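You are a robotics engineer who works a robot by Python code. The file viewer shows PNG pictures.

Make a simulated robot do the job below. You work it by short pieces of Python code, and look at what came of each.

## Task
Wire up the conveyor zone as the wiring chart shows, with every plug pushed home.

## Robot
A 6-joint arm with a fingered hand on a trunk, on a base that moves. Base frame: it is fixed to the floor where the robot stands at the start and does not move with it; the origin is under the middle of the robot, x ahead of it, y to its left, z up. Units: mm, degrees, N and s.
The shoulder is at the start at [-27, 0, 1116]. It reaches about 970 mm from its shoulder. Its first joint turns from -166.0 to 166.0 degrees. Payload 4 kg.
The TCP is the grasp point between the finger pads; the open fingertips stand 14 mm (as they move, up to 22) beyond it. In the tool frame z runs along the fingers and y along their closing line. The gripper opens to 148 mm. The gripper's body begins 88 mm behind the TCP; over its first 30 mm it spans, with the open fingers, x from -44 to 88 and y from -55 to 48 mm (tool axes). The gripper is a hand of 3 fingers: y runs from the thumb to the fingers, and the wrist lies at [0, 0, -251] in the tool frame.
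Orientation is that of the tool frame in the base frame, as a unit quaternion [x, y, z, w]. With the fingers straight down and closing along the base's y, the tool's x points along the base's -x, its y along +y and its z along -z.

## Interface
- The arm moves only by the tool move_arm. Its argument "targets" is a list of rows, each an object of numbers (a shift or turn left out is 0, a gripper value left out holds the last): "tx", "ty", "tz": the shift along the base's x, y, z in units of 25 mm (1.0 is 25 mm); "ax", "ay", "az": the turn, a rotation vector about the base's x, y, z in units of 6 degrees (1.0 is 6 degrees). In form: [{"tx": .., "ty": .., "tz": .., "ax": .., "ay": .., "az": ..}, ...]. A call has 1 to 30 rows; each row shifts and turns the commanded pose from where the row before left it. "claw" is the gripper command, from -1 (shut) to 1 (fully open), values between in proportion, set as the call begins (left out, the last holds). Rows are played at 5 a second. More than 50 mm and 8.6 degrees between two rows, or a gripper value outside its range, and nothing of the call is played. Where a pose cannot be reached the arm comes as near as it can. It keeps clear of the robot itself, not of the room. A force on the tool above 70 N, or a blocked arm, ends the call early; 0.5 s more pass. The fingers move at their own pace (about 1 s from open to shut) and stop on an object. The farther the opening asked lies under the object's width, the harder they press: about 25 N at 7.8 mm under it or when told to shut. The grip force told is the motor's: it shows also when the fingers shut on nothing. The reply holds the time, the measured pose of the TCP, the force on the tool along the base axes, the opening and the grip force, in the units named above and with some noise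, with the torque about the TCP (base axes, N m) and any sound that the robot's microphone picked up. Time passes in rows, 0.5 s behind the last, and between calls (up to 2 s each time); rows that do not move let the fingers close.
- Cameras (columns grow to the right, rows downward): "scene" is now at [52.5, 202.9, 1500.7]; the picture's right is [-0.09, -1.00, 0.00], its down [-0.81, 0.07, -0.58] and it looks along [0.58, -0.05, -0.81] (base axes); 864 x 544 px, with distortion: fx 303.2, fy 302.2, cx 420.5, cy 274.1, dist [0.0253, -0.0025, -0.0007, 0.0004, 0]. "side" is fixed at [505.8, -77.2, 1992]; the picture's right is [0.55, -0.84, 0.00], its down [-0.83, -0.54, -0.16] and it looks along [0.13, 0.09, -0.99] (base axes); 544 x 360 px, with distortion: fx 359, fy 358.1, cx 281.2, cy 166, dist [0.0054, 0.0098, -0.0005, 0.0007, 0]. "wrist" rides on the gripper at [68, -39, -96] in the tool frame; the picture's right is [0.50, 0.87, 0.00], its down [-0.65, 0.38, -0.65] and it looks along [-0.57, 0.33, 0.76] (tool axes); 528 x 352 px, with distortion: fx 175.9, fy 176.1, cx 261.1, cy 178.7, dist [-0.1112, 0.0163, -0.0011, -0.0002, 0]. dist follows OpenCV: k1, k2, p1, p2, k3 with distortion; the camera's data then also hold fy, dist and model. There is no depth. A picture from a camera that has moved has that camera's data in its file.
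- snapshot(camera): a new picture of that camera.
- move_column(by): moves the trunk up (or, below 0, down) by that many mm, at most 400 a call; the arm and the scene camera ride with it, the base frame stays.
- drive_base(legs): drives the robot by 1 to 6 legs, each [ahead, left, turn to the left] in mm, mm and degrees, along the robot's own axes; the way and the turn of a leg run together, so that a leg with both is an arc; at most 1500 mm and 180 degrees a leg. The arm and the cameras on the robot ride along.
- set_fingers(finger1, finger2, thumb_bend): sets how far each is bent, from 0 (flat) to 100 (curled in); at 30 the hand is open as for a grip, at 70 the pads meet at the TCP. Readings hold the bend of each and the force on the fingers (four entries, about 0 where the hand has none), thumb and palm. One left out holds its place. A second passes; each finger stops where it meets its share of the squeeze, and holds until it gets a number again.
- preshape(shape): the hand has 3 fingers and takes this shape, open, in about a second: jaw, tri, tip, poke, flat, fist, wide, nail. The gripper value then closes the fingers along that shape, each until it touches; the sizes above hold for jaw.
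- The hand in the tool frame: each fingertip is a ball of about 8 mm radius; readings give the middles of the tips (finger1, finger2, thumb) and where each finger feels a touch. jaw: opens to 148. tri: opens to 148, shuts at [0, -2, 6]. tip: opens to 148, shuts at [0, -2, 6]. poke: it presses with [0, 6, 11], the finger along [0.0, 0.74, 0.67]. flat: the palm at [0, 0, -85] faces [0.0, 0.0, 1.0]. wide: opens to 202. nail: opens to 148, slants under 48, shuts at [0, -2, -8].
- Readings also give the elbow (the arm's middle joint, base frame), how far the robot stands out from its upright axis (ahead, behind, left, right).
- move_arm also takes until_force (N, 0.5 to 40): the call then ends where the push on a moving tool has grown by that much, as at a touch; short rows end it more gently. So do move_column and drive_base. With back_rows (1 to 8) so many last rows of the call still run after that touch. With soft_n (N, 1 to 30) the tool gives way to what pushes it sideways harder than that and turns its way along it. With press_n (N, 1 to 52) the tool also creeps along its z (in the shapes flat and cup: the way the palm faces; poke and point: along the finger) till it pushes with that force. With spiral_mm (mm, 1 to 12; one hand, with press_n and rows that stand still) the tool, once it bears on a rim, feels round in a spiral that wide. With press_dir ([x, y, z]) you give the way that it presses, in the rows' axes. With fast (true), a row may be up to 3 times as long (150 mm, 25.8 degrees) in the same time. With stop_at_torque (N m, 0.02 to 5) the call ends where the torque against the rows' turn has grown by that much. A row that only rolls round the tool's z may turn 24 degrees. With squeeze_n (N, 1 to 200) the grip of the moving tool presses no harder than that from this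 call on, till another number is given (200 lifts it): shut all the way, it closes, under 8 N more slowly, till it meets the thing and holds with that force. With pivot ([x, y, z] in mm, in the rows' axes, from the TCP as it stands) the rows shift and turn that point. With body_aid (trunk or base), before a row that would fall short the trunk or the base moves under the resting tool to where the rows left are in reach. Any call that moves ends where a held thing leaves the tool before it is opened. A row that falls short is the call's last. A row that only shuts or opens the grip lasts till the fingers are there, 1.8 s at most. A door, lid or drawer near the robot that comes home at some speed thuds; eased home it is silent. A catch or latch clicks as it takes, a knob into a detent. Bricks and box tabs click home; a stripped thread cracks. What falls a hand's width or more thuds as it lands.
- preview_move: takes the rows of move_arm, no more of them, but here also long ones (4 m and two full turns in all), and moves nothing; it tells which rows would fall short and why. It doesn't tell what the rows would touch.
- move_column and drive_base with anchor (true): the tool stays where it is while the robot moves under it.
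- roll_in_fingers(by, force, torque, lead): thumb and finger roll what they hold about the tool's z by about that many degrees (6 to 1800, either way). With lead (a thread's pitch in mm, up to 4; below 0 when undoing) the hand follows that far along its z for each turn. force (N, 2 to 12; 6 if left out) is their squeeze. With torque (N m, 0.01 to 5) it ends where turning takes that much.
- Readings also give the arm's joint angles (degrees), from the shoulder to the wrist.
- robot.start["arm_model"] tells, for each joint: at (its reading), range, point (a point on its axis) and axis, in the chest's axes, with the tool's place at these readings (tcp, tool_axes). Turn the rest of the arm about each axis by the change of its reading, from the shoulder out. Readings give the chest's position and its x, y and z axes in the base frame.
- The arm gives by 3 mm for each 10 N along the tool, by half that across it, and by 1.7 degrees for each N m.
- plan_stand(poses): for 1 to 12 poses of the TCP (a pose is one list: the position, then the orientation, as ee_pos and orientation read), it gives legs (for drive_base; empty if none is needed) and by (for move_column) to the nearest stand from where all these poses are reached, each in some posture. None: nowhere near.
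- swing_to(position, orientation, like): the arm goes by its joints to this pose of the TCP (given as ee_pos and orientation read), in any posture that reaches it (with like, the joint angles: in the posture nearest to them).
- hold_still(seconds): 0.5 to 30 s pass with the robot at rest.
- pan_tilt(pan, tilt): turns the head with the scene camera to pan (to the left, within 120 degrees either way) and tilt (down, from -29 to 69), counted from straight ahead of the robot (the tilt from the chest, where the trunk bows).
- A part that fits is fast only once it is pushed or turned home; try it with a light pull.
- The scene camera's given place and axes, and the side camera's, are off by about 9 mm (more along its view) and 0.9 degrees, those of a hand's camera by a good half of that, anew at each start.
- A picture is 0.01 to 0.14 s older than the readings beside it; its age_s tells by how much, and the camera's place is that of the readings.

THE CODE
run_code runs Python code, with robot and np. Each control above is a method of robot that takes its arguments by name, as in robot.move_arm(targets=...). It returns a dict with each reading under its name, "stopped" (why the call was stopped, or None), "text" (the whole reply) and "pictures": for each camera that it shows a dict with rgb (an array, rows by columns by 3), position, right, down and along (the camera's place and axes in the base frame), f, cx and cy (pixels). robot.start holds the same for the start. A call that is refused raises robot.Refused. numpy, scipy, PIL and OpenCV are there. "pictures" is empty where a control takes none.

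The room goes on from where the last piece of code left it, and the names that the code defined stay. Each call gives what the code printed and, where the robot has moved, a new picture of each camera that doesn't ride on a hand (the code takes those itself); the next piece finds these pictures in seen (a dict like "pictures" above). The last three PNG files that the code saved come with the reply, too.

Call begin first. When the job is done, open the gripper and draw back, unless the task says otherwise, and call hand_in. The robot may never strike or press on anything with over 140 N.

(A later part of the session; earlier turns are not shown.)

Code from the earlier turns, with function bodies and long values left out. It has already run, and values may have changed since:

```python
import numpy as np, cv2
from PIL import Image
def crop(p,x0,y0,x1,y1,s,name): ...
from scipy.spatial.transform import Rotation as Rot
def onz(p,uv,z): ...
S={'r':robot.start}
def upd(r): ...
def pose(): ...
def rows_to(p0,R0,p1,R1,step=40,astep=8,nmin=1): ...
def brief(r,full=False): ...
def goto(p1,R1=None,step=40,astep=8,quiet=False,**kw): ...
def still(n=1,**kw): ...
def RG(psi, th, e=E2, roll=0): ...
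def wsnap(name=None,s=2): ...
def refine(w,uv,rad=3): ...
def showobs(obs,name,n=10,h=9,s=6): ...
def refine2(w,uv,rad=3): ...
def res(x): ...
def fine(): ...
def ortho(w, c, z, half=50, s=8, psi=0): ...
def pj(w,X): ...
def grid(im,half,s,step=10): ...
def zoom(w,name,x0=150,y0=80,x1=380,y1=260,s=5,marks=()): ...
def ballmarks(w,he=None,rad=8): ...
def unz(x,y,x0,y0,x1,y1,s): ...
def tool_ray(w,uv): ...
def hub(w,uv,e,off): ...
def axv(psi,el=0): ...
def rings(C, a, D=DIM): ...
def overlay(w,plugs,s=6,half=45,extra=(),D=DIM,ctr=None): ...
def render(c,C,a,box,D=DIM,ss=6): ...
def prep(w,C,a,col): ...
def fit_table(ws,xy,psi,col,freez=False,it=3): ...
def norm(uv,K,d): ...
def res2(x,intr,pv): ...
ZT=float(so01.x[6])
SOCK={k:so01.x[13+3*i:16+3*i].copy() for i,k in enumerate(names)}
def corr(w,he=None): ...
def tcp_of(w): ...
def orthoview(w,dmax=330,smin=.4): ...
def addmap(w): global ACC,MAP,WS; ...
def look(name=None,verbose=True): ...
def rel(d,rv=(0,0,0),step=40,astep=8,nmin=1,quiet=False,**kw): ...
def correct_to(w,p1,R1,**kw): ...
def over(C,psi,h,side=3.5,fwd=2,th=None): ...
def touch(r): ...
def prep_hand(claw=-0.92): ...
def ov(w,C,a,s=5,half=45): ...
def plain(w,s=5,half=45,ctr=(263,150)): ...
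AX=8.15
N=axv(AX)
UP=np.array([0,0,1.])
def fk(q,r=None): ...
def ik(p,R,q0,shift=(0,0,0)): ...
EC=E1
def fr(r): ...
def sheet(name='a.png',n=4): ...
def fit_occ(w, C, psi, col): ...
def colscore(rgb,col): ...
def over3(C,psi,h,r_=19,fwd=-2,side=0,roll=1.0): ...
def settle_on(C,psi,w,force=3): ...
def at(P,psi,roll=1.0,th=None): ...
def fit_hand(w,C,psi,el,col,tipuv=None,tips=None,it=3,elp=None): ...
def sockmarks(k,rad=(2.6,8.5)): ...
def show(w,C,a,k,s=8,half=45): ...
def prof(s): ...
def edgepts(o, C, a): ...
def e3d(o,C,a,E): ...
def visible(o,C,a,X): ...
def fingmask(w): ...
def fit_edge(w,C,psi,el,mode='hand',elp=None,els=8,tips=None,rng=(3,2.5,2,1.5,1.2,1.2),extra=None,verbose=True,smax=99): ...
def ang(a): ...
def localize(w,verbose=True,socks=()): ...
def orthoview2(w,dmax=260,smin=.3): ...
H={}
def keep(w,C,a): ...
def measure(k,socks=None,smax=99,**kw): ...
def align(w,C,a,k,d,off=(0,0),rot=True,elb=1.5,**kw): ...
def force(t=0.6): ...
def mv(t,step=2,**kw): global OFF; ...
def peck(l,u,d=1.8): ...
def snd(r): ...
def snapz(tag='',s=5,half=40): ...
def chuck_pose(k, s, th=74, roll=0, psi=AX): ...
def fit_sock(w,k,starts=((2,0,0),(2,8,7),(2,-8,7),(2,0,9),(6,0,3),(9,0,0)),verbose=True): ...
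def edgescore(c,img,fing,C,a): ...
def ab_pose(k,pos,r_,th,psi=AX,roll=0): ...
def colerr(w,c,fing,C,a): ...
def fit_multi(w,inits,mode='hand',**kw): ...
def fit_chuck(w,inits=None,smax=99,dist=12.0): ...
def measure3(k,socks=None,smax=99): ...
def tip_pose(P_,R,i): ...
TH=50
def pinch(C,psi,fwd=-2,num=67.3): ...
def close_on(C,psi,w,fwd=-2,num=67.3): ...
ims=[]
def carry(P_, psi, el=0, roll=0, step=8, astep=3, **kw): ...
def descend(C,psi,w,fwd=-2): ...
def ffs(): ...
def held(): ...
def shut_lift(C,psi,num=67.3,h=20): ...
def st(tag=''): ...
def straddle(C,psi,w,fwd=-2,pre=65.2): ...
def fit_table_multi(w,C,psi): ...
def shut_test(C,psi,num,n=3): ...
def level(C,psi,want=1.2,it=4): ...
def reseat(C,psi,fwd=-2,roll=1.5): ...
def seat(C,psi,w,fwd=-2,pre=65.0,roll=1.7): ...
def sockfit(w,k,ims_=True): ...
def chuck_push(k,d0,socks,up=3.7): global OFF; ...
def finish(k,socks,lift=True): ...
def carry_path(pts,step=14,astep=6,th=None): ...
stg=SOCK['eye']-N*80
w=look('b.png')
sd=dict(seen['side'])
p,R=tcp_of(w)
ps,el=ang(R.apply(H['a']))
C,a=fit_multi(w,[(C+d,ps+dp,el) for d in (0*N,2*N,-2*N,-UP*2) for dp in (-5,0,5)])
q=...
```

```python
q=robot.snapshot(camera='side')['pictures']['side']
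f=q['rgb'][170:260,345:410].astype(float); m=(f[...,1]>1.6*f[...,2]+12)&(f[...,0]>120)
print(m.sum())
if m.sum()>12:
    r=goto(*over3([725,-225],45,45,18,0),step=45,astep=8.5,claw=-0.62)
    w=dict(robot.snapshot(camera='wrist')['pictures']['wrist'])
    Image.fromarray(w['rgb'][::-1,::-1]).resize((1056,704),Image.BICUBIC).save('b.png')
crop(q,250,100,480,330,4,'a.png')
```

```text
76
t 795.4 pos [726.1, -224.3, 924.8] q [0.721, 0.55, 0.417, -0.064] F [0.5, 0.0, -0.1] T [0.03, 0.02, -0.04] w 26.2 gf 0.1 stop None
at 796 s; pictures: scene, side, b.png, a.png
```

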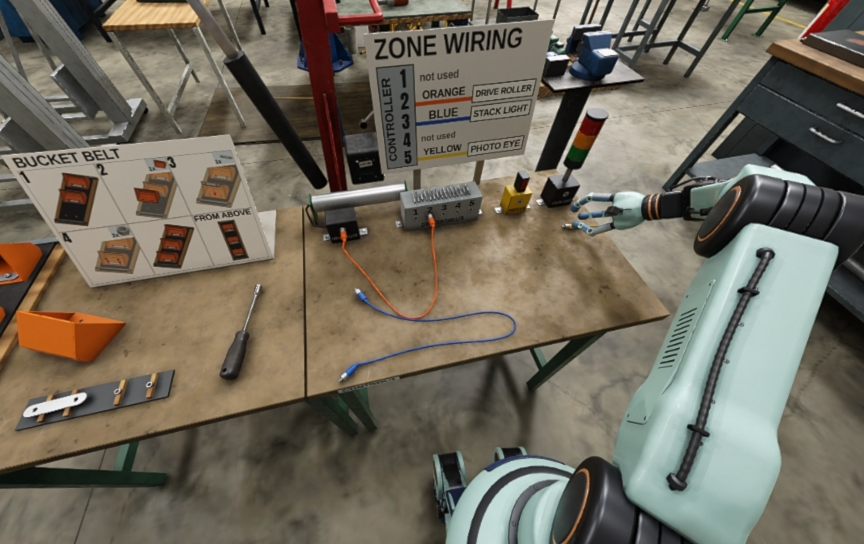

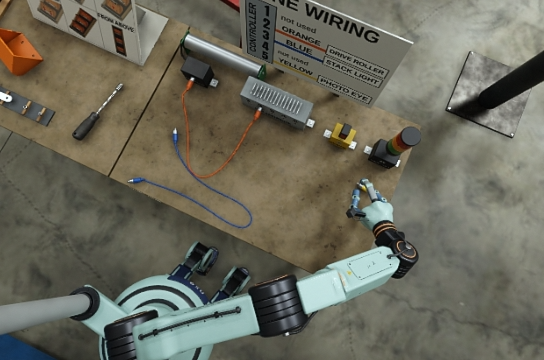

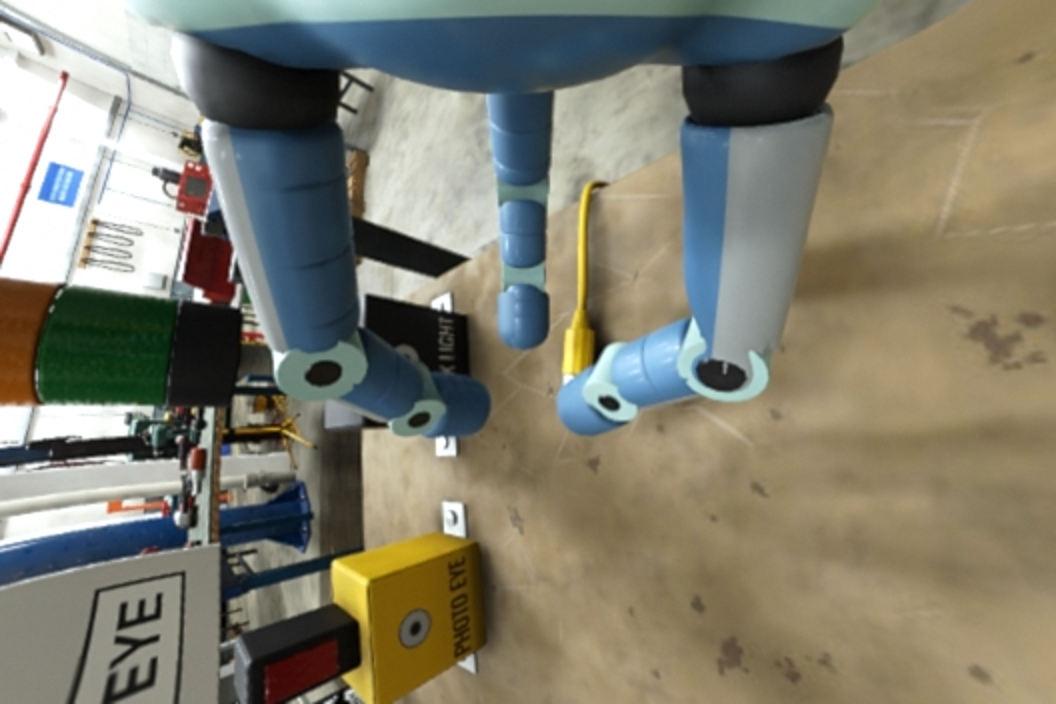

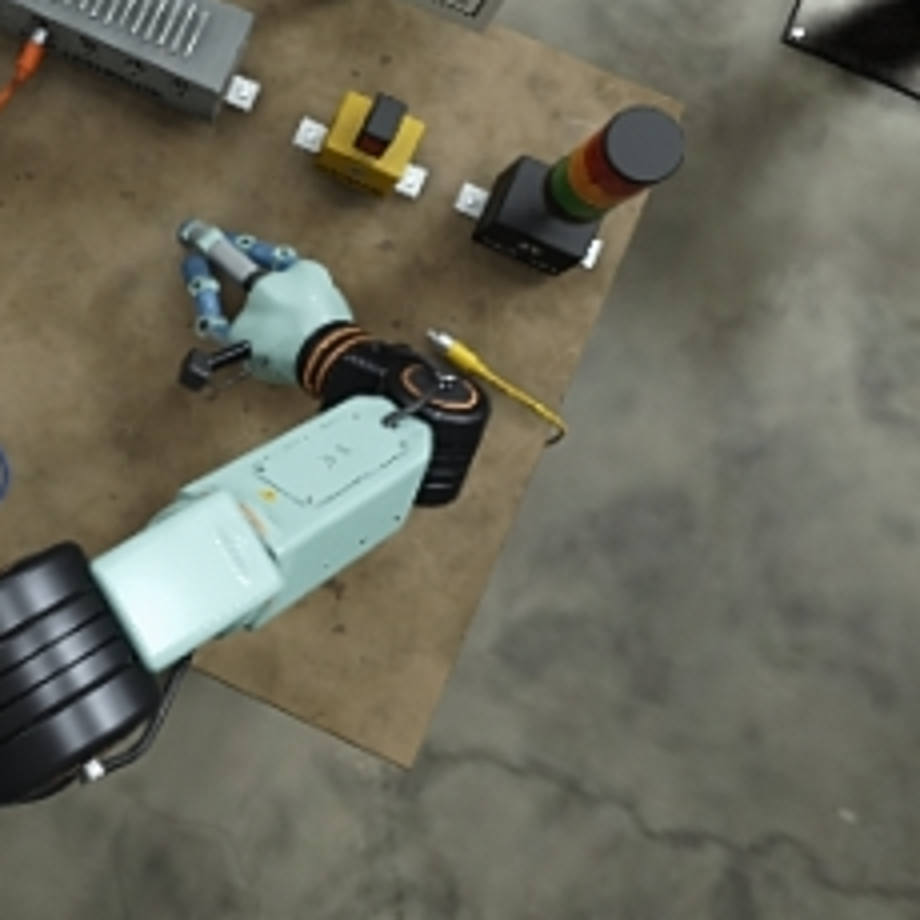

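```python
ims.clear()
w=look(verbose=True)
c=corr(w); P0=onz(c,(527-578/2,351-352/2),ZT+7.3); P1=onz(c,(527-584/2,351-215/2),ZT+4); print(P0,P1)
psi=np.degrees(np.arctan2(*(P0-P1)[[1,0]]))
C,a=fit_table_multi(w,P0,psi); psi=ang(a)[0]; ims.append(ov(w,C,a,4,50))
Fk=C-a*33
P_,R_=over3(Fk,-76,32,12,0,roll=1.7)
Pm,Rm=over3(Fk+[-35,10,0],-15,45,18,0)
p0,R0=pose(); rows=rows_to(p0,R0,Pm,Rm,30,8)+rows_to(Pm,Rm,P_,R_,30,8)
t=robot.preview_move(targets=rows)['text']; print(t[:500])
if t.startswith('every row'):
    r=upd(robot.move_arm(targets=rows)); brief(r); print(r['joint angles'])
    w=look('b.png')
    C,a=fit_table_multi(w,C,psi); psi=ang(a)[0]; ims.append(ov(w,C,a,4,50))
    Image.fromarray(grid(ortho(w,C-a*33,ZT+4,60,5,0),60,5,10)).save('c.png'); print(C-a*33)
sheet('a.png',2)
```

```text
loc n 13 [] e [-0.11  0.11 -0.76 -0.03  0.01  0.06] sock res []
[ 741.76 -234.51  868.33] [ 740.59 -309.    865.03]
   scores [-1.47, -1.92, -2.04, -2.04, -2.05, -2.05]
C [ 748.42 -236.09  868.28] psi 87.7 el -0.0 tips axial [-2.7 23.1] dist [44.5, 58.0] up [43.5 43.7] n 106 rms 0.22 sd [0.4 0.2 0.1 1.2 0.2]
every row is in reach
fingertips at the last pose, as now bent (base frame): [[752.0, -286.0, 923.0], [729.0, -270.0, 897.0], [766.0, -261.0, 898.0]]
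t 804.3 pos [748.5, -268.2, 909.1] q [0.831, -0.36, 0.263, 0.332] F [0.2, 0.6, 0.6] T [0.0, -0.01, -0.01] w 26.2 gf 0.1 stop None
[13.3, 51.1, 0.0, 73.7, 110.3, -44.1, -4.1]
loc n 9 [] e [-0.18 -1.36 -0.26 -0.07 -0.    0.06] sock res []
   scores [-0.64, -1.25, -1.28, -1.47, -1.54, -1.66]
C [ 752.99 -237.14  868.28] psi 95.9 el 0.0 tips axial [-31.4 -25.5] dist [38.8, 31.1] up [28.2 28.9] n 35 rms 0.11 sd [1.9 1.4 0.1 7.7 0.2]
[ 756.41 -269.97  868.28]
at 805 s; pictures: scene, side, b.png, c.png, a.png
```

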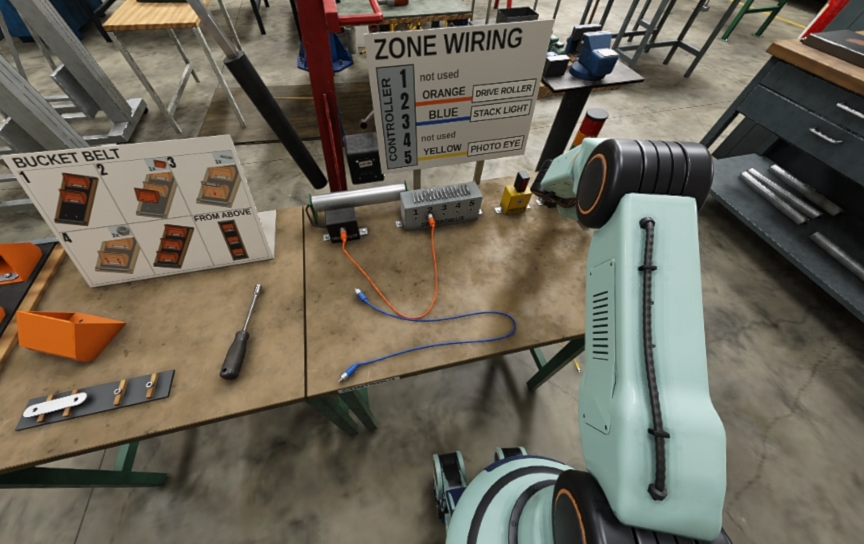

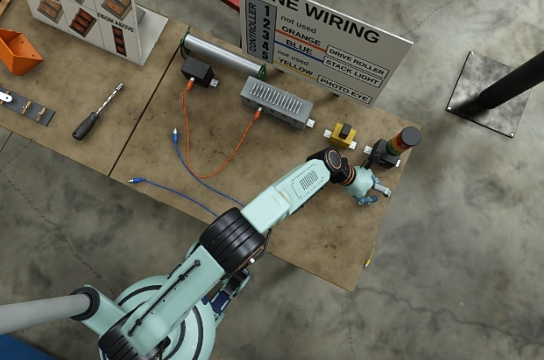

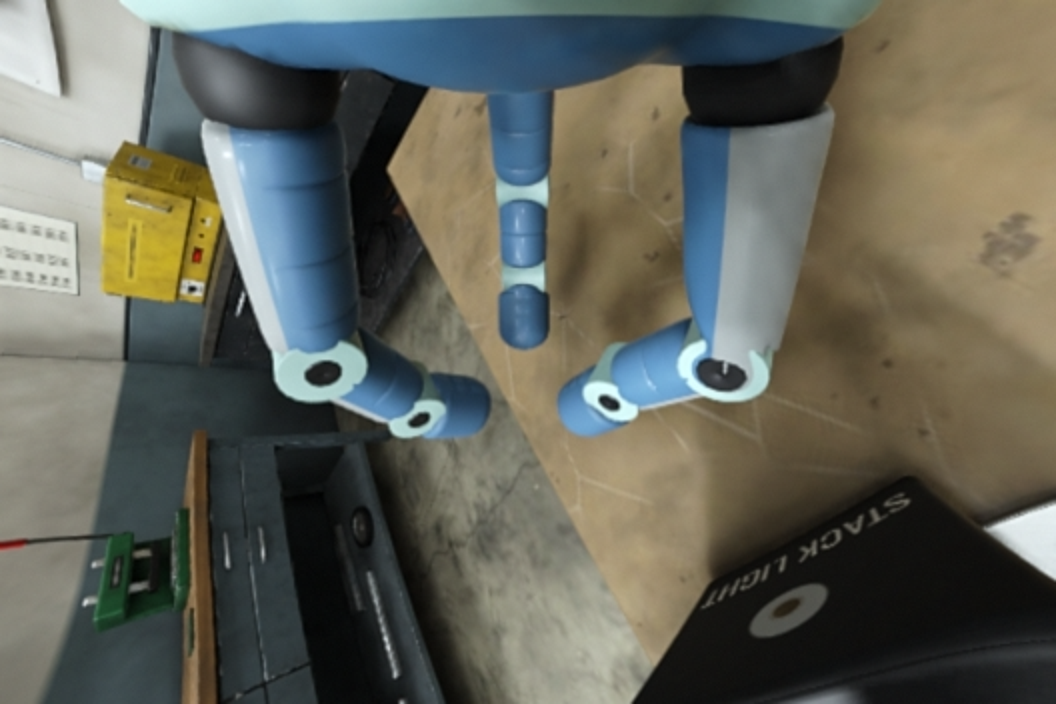

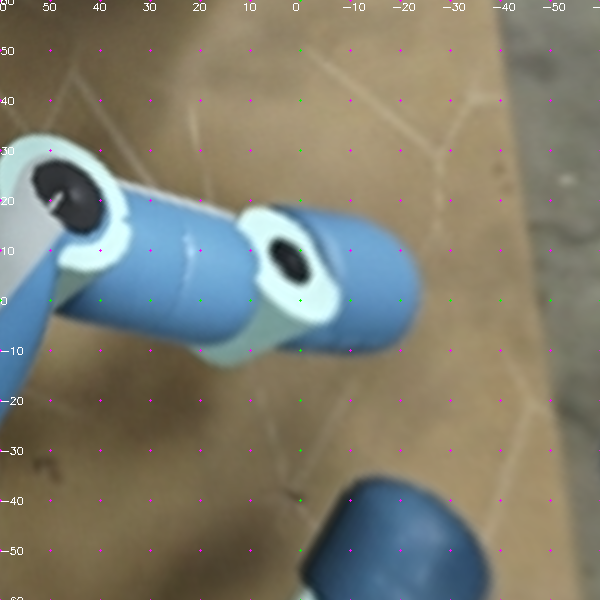

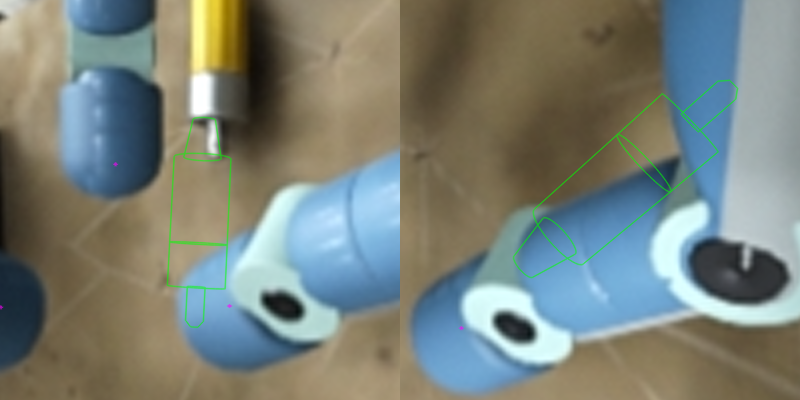

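```python
print(snd(r), r.get('heard'), S['r'].get('heard'))
r=rel([-50,0,60],step=20); print(r.get('heard'))
goto([600,-300,1020],RG(-45,25,EC),step=30,astep=6)
w=wsnap('b.png')
crop(robot.snapshot(camera='side')['pictures']['side'],270,150,470,350,5,'a.png')
crop(robot.snapshot(camera='scene')['pictures']['scene'],470,260,720,460,4,'c.png')
print(S['r']['text'])
```

```text
[] None None
t 806.0 pos [696.9, -267.3, 970.4] q [0.832, -0.358, 0.266, 0.33] F [1.4, -0.5, -0.2] T [0.03, 0.0, 0.0] w 26.2 gf 0.0 stop None
None
t 807.7 pos [614.9, -294.3, 1012.2] q [0.953, -0.165, 0.188, 0.173] F [-1.0, 0.2, -0.1] T [-0.04, -0.03, 0.01] w 26.2 gf 0.1 stop None
time_s: 808.2
ee_pos: [614.8, -294.3, 1012.2]
orientation: [0.953, -0.166, 0.187, 0.173]
contact_force: [0.8, -0.3, 0.0]
mean force: [-0.03, -0.01, 0.34]
torque: [0.01, 0.0, -0.01]
gripper_width: 26.2
gripper_force: 0.1
shape: tri
bend: [62.0, 63.0, 63.0]
finger forces: [0.1, 0.0, 0.0, 0.0, 0.1, 0.1]
fingertips: [[18.9, 11.4, 6.0], [-19.5, 11.1, 6.1], [-0.7, -22.5, 6.0]]
joint angles: [31.1, 23.7, 0.0, 98.6, 163.2, -24.4, -86.5]
elbow: [296.7, -33.6, 1418.8]
trunk travel left (down, up): [-267.0, 50.0]
robot x, y, heading: [122.4, 59.0, -0.1]
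stands out: [562.0, 284.0, 341.0, 391.0]
chest position: [64.6, 60.6, 1120.4]
chest axes: [[0.9901, -0.0001, -0.1406], [0.0001, 1.0, 0.0], [0.1406, 0.0, 0.9901]]
head pan, tilt: [-5.0, 54.5]
at 808 s; pictures: scene, side, b.png, a.png, c.png
```

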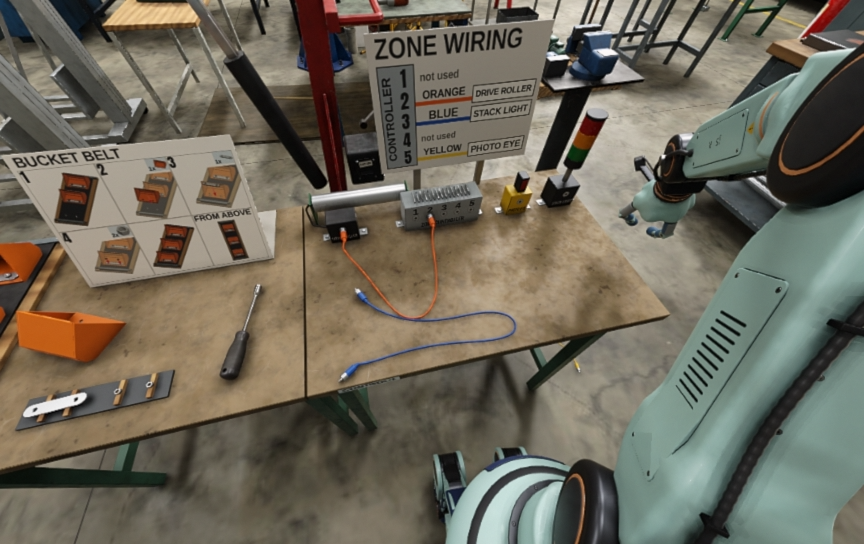

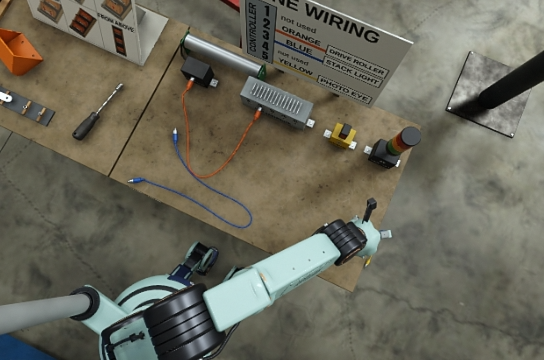

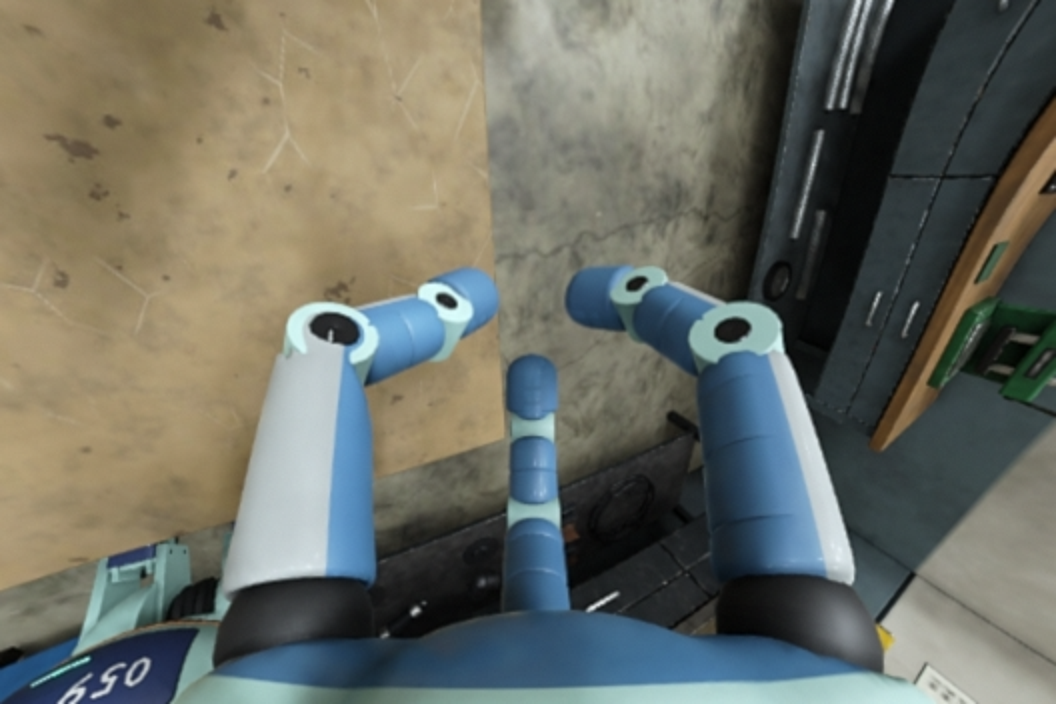

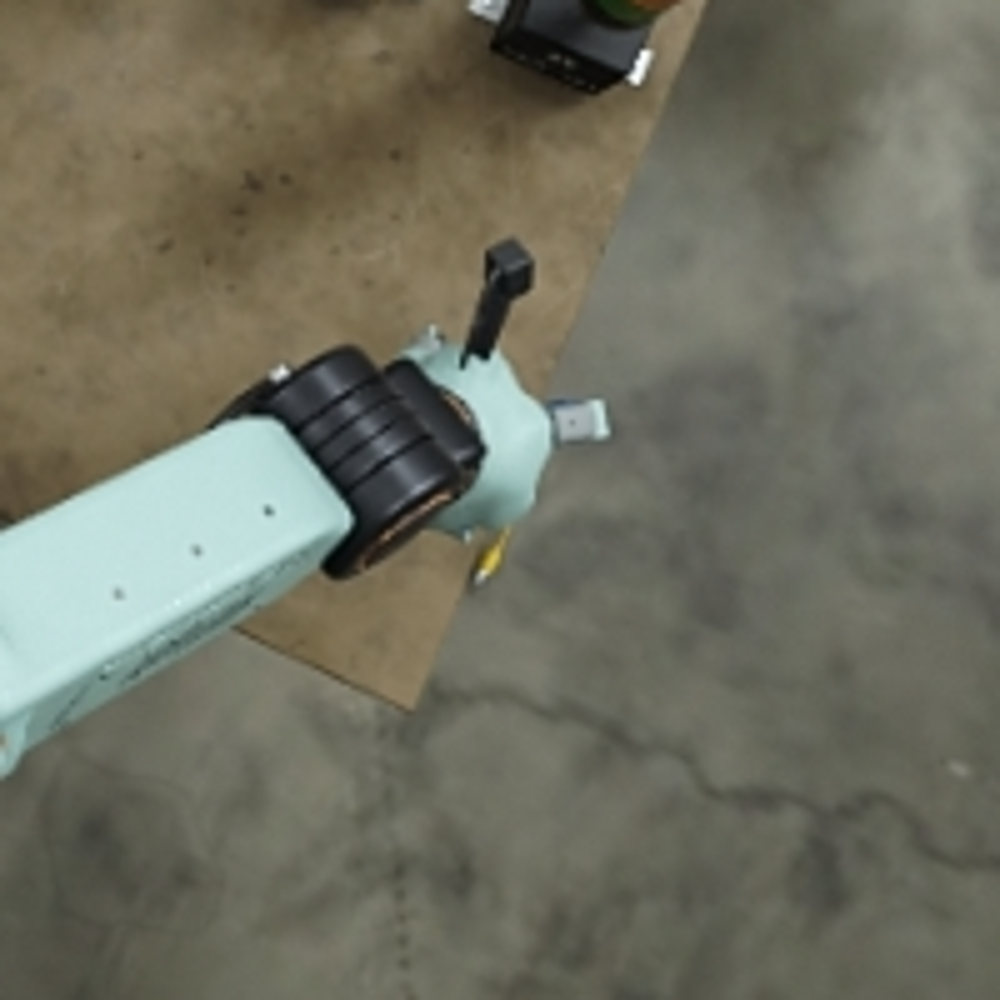

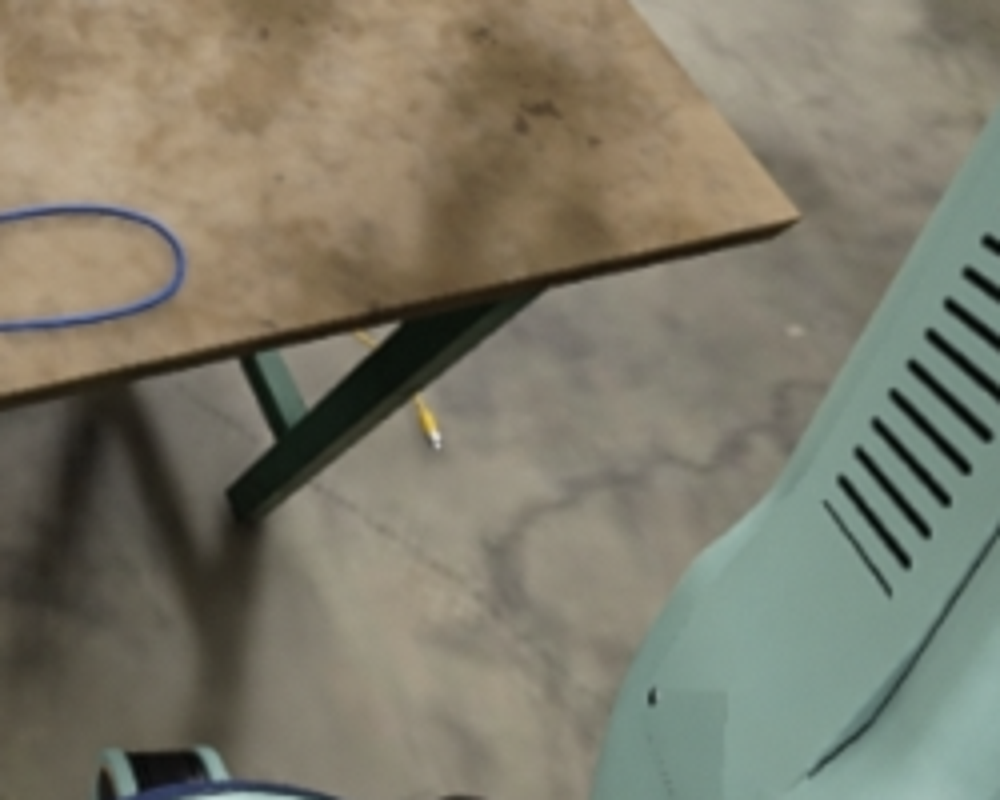

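```python
sc=dict(seen['scene']); sc['done']=True; sd=dict(seen['side']); sd['done']=True
print('floor plug',onz(sc,(577,365),7).round(0),onz(sd,(368,262),7).round(0),'cord',onz(sc,(560,344),3).round(0),'leg foot',onz(sc,(531,388),0).round(0))
Pb=onz(sc,(363,298),ZT+7); print(Pb, onz(sc,(356,290),ZT+7))
COL='blue'; ims.clear()
p0,R0=pose(); pts=[(np.array([690,-250,990.]),RG(-50,45,EC)),(np.array([680,-100,990.]),RG(-10,50,EC)),(np.array([640,150,990.]),RG(20,50,EC)),over3(Pb+[-8,-5,0],50,50,18,0)]
rows=[]
for p1,R1 in pts: rows+=rows_to(p0,R0,p1,R1,40,8); p0,R0=p1,R1
print(len(rows))
for i in range(0,len(rows),30):
    r=upd(robot.move_arm(targets=rows[i:i+30],claw=-0.55)); brief(r); print(r['joint angles'])
    if r['stopped']: break
r=goto(*pts[-1])
w=look('b.png')
Image.fromarray(grid(ortho(w,Pb,ZT+7,70,5,0),70,5,10)).save('a.png')
```

```text
floor plug [ 614. -552.    7.] [ 589. -579.    7.] cord [ 729. -510.    3.] leg foot [ 526. -296.    0.]
[563.72 369.04 868.03] [588.4  386.73 868.03]
22
t 813.0 pos [556.9, 364.5, 928.7] q [0.696, 0.583, 0.411, -0.079] F [0.4, 0.2, -0.8] T [-0.01, -0.01, 0.02] w 30.5 gf 0.0 stop None
[-24.6, 25.6, 0.0, 129.5, -34.1, -32.6, 70.1]
t 813.6 pos [556.6, 364.9, 930.2] q [0.697, 0.579, 0.416, -0.082] F [-0.3, 0.0, 0.5] T [0.01, 0.01, -0.01] w 30.5 gf 0.0 stop None
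loc n 86 [] e [-0.13  0.35  0.26  0.07 -0.07  0.02] sock res []
at 814 s; pictures: scene, side, b.png, a.png
```

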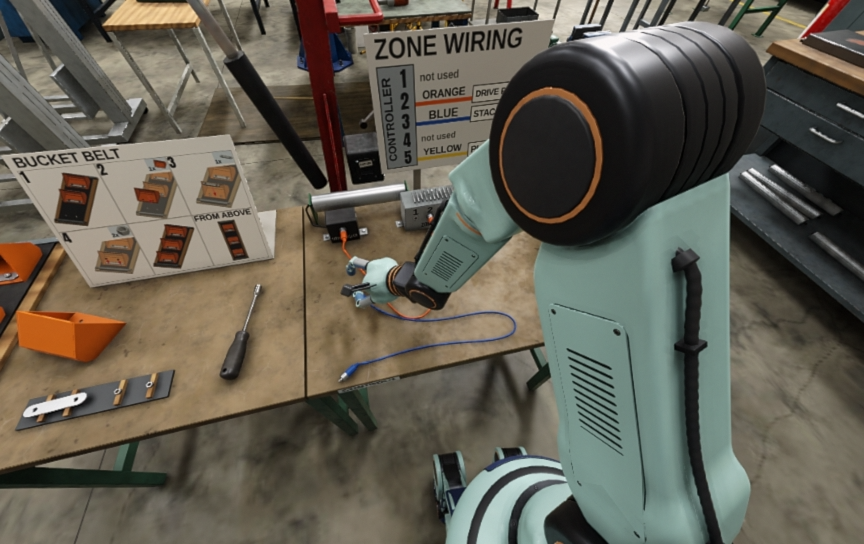

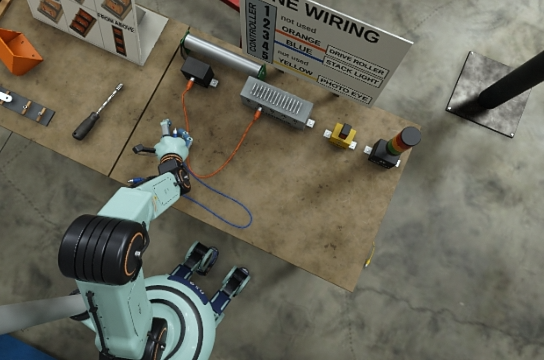

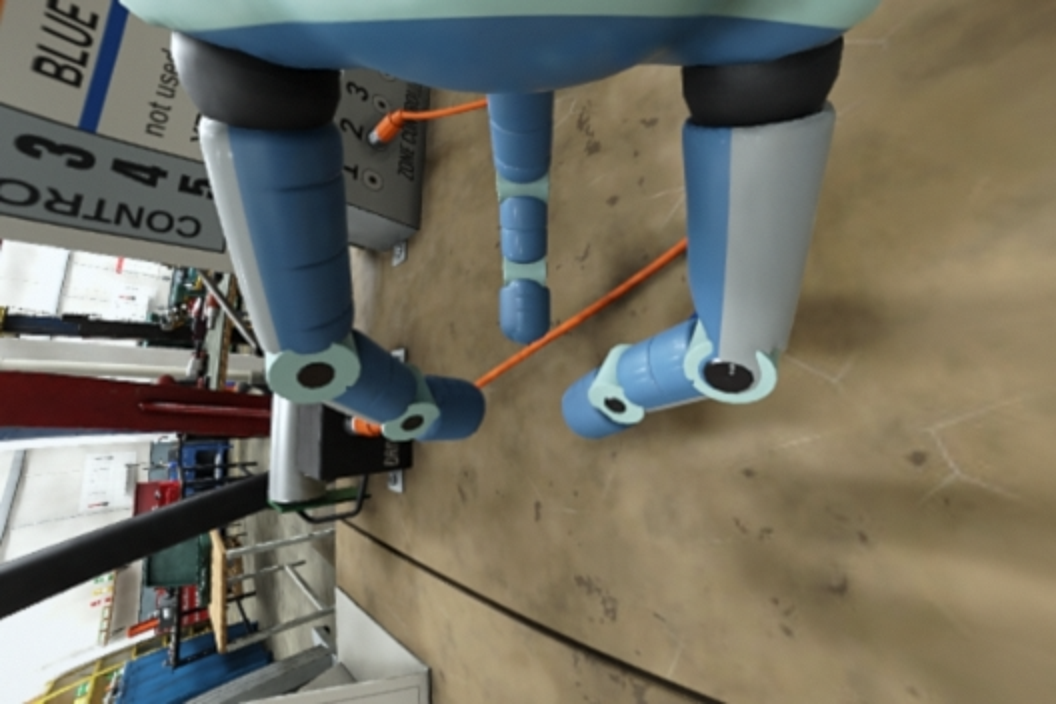

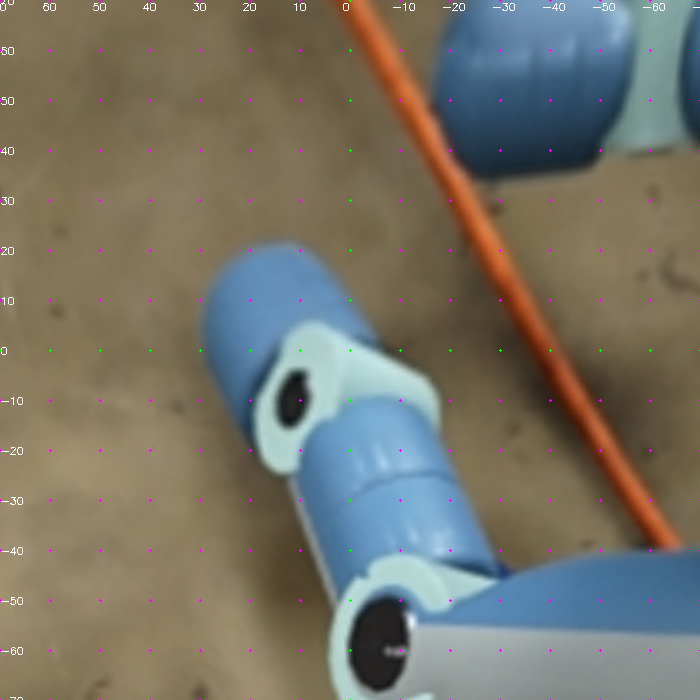

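```python
goto(*over3([532,380],36,35,18,0),step=15,quiet=True)
w=look('b.png')
Image.fromarray(grid(ortho(w,[555,368],ZT+7,70,5,0),70,5,10)).save('a.png')
```

```text
loc n 48 [] e [-0.61  0.27  0.17  0.03 -0.04 -0.11] sock res []
at 816 s; pictures: scene, side, b.png, a.png
```

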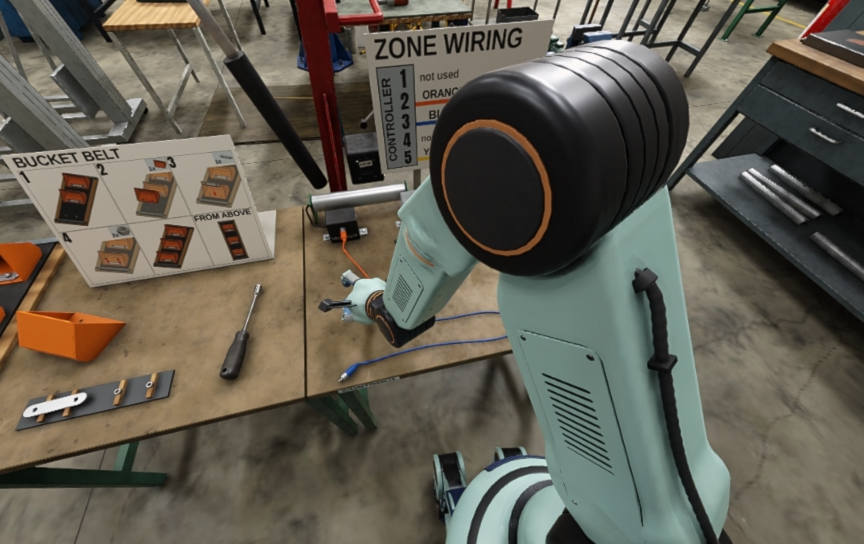

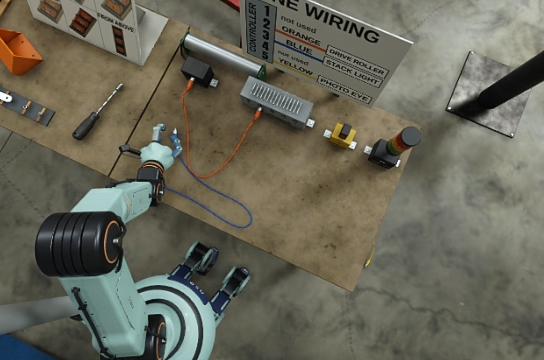

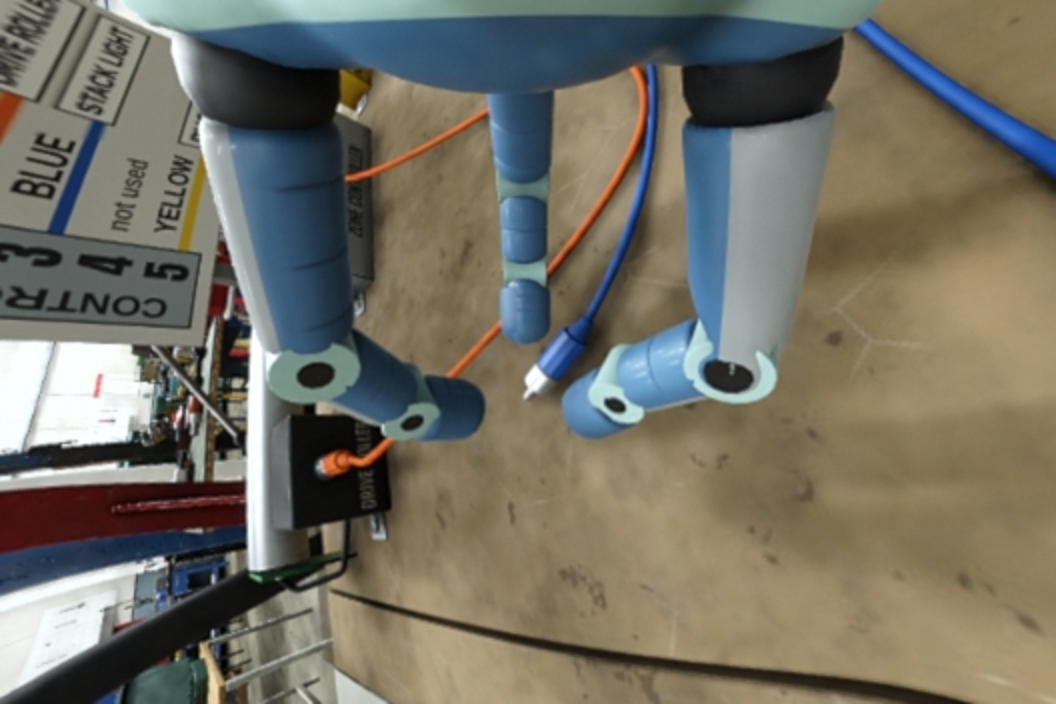

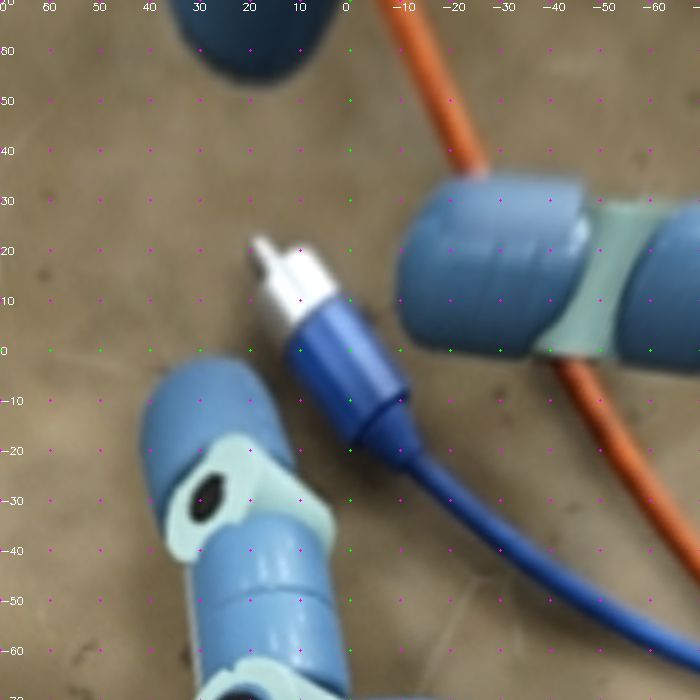

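```python
ims.clear()
C,a=fit_table_multi(w,[551,368],35); psi=ang(a)[0]; ims.append(ov(w,C,a,4,50))
C,psi,w=straddle(C,psi,w,fwd=-3)
C,psi,w=seat(C,psi,w,fwd=-3)
if ffs()[1:].min()>1:
    w,C,a=shut_test(C,psi,67.3,2)
sheet('a.png',3)
```

```text
scores [1.76, 1.76, 1.76, 1.75, 1.75, 1.75]
C [549.85 368.09 868.28] psi 35.4 el -0.0 tips axial [-9.4 -8.8] dist [34.0, 55.9] up [34.  36.5] n 113 rms 0.33 sd [0.2 0.1 0.1 0.5 0.2]
   scores [1.69, 1.69, 1.69, 1.6, 1.4, 0.82]
C [549.65 368.9  868.28] psi 35.8 el 0.0 tips axial [-6.2 -5.4] dist [24.5, 22.3] up [12.4 13.8] n 49 rms 0.24 sd [0.5 0.6 0.1 1.7 0.2]
   scores [1.52, 1.52, 1.52, 1.52, 1.52, 1.39]
C [549.5  368.82 868.29] psi 35.7 el 0.0 tips axial [-5. -4.] dist [21.0, 19.3] up [4.6 6.6] n 68 rms 0.20 sd [0.2 0.2 0.1 0.4 0.2]
pre 820.8 F [0.8, 0.1, 0.6] ff [0.1 0.  0. ] bend [64.0, 65.0, 66.0] tips [[-14.6, 9.0, 6.2], [0.3, -17.1, 5.6]] z [11.5 12.7] gap 30.1 None
down 823.2 F [-0.1, -0.4, 1.3] ff [0.  0.5 1. ] bend [64.0, 65.0, 65.0] tips [[-14.3, 8.9, 5.5], [0.9, -15.5, 6.2]] z [7.8 9. ] gap 28.8 stopped in row 9: the force on the tool chang
['touch: [-, [-22.5, 8.0, 11.1], [-4.7, -16.8, 14.5]]']
look 823.9 F [0.1, 0.3, 3.5] ff [0.1 2.  2.8] bend [64.0, 66.0, 65.0] tips [[-14.5, 6.9, 5.5], [0.3, -16.4, 5.9]] z [7.1 8.5] gap 27.6 None
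['touch: [-, [-17.9, 3.6, 9.3], [-5.5, -15.4, 12.9]]']
C [550.71 366.16 868.28] psi 30.1 el 0.0 tips axial [-2.2 -3.9] dist [10.8, 17.0] up [1.2 2.7] n 58 rms 0.30 sd [0.3 0.2 0.1 0.6 0.2]
shut 825.6 F [-0.9, 0.1, 5.2] ff [0.1 2.4 7.2] bend [64.0, 66.0, 68.0] tips [[-12.0, 9.2, 6.9], [0.4, -13.9, 7.2]] z [8.5 8.4] gap 26.2 None
['touch: [-, [-10.3, 3.2, 7.6], [-4.2, -13.4, 12.9]]']
lift 826.9 F [0.3, 0.3, 0.4] ff [0.1 1.4 1.4] bend [64.0, 64.0, 69.0] tips [[-13.1, 12.8, 7.0], [-0.4, -9.9, 7.0]] z [14.  14.5] gap 26.0 None
['touch: [-, [-11.3, 6.2, 6.3], [-4.0, -4.5, 8.2]]']
hold 827.6 F [-0.4, -0.7, -0.9] ff [0.1 2.  1.9] bend [64.0, 71.0, 64.0] tips [[-7.1, 4.4, 4.4], [0.8, -19.5, 6.9]] z [17.  12.2] gap 25.3 None
['touch: [-, [-7.6, -1.7, 7.0], [-3.0, -14.7, 7.8]]']
   scores [0.68, -0.19, -0.22, -0.27, -0.56, -0.73]
C [541.83 371.12 881.44] psi 30.6 el -5.2 tips axial [5.3 2.2] dist [13.1, 13.8] up [-2.8 -7.6] n 76 rms 0.33 sd [1.  0.2 1.3 0.8 1.5]
hold 829.6 F [0.3, 0.6, -0.1] ff [0.1 1.9 2. ] bend [64.0, 70.0, 64.0] tips [[-7.1, 4.4, 4.4], [0.8, -19.5, 6.9]] z [17.  12.2] gap 25.3 None
['touch: [-, [-7.5, -3.0, 7.1], [-2.3, -14.9, 6.6]]']
C [544.36 372.14 878.12] psi 31.9 el 3.1 tips axial [ 2.1 -1.2] dist [12.6, 12.8] up [ 0.5 -4.3] n 82 rms 0.29 sd [1.1 0.2 1.3 1.  1.7]
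at 830 s; pictures: scene, side, a.png
```

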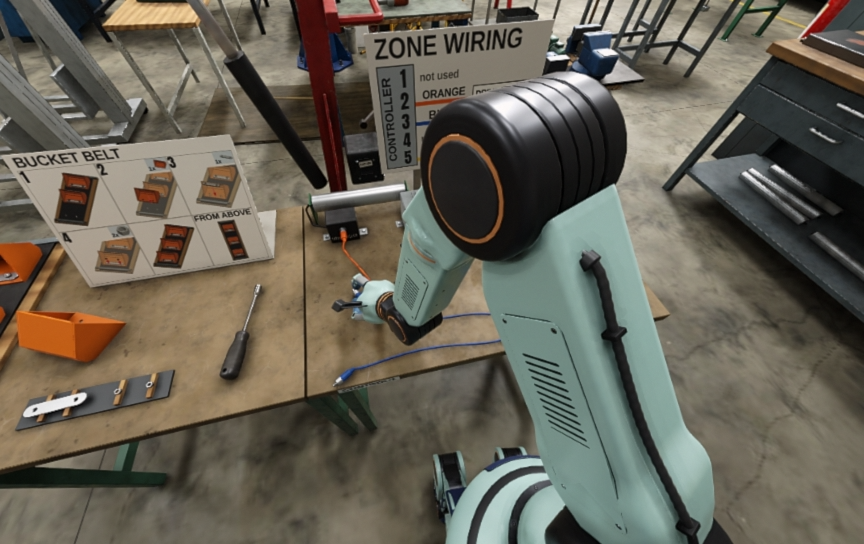

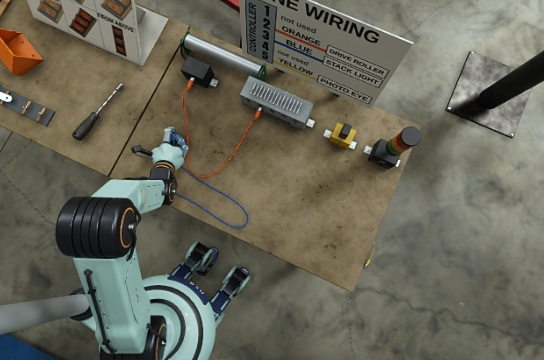

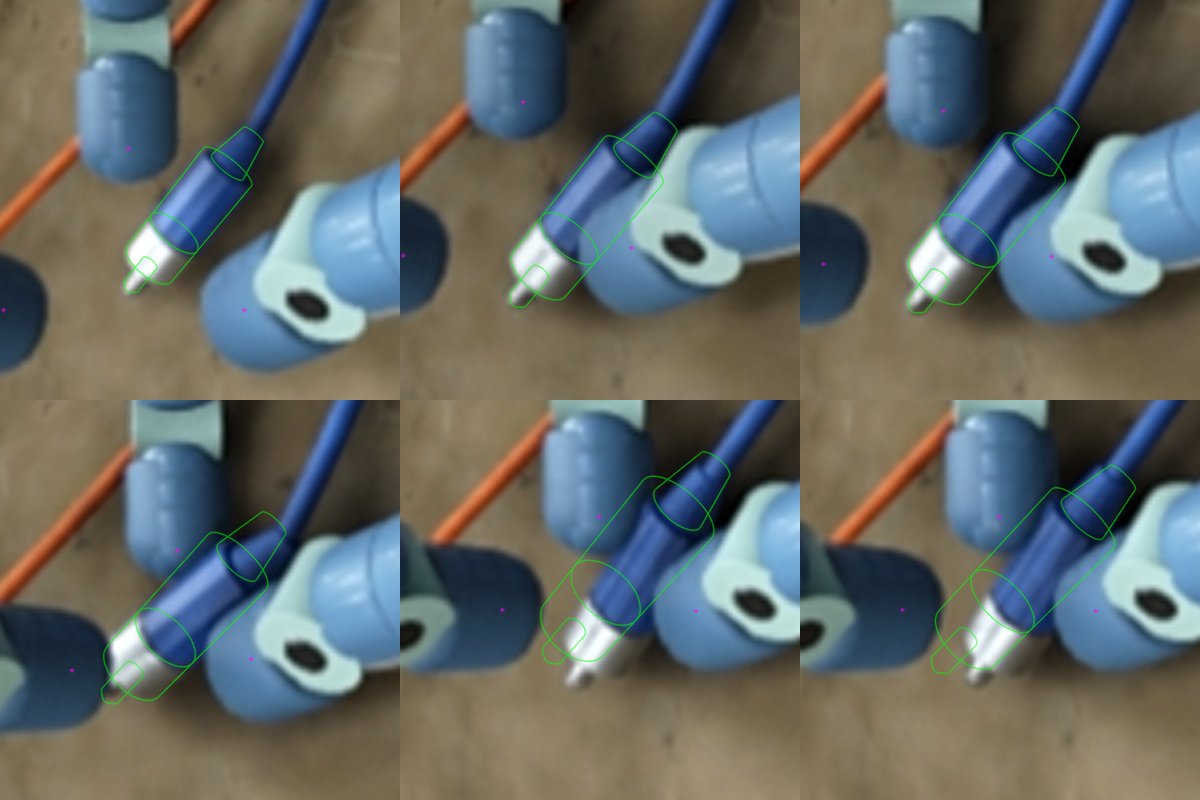

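```python
rel([0,0,-3.5],step=1.5,quiet=True)
r=still(3,claw=-0.62); st('open')
upd(robot.hold_still(seconds=1))
rel([0,0,45],step=12,quiet=True)
def lowpose(P_,psi,th,h,r_=22,roll=1.7):
    R=RG(psi,th,EC,roll); pt=-EC*r_/2+np.array([0,0,6.])
    return np.array([P_[0],P_[1],ZT+8.5+h])-R.apply(pt),R
P_,R_=lowpose([365,365],10,32,40)
p0,R0=pose(); rows=rows_to(p0,R0,P_,R_,30,6)
t=robot.preview_move(targets=rows)['text']; print(t[:500])
if t.startswith('every row'):
    r=goto(P_,R_,step=30,astep=6); print(r['joint angles'])
    w=look('b.png')
    Image.fromarray(grid(ortho(w,[400,360],ZT+3,100,4,0),100,4,20)).save('a.png')
```

```text
open 831.4 F [0.9, -0.5, 2.5] ff [0.  0.1 2.7] bend [62.0, 68.0, 62.0] tips [[-10.6, 5.9, 4.8], [0.0, -23.3, 5.6]] z [12.8  9. ] gap 31.1 None
every row is in reach
fingertips at the last pose, as now bent (base frame): [[393.0, 369.0, 929.0], [368.0, 346.0, 911.0], [362.0, 383.0, 912.0]]
t 835.4 pos [370.7, 366.3, 923.6] q [0.904, 0.325, 0.275, 0.034] F [0.2, 0.1, -0.3] T [0.01, 0.01, 0.01] w 27.4 gf 0.0 stop None
[-62.6, 17.2, 0.0, 141.0, 80.7, -31.0, 25.9]
loc n 28 [] e [-1.31  1.75  0.41  0.12 -0.    0.1 ] sock res []
at 836 s; pictures: scene, side, b.png, a.png
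```

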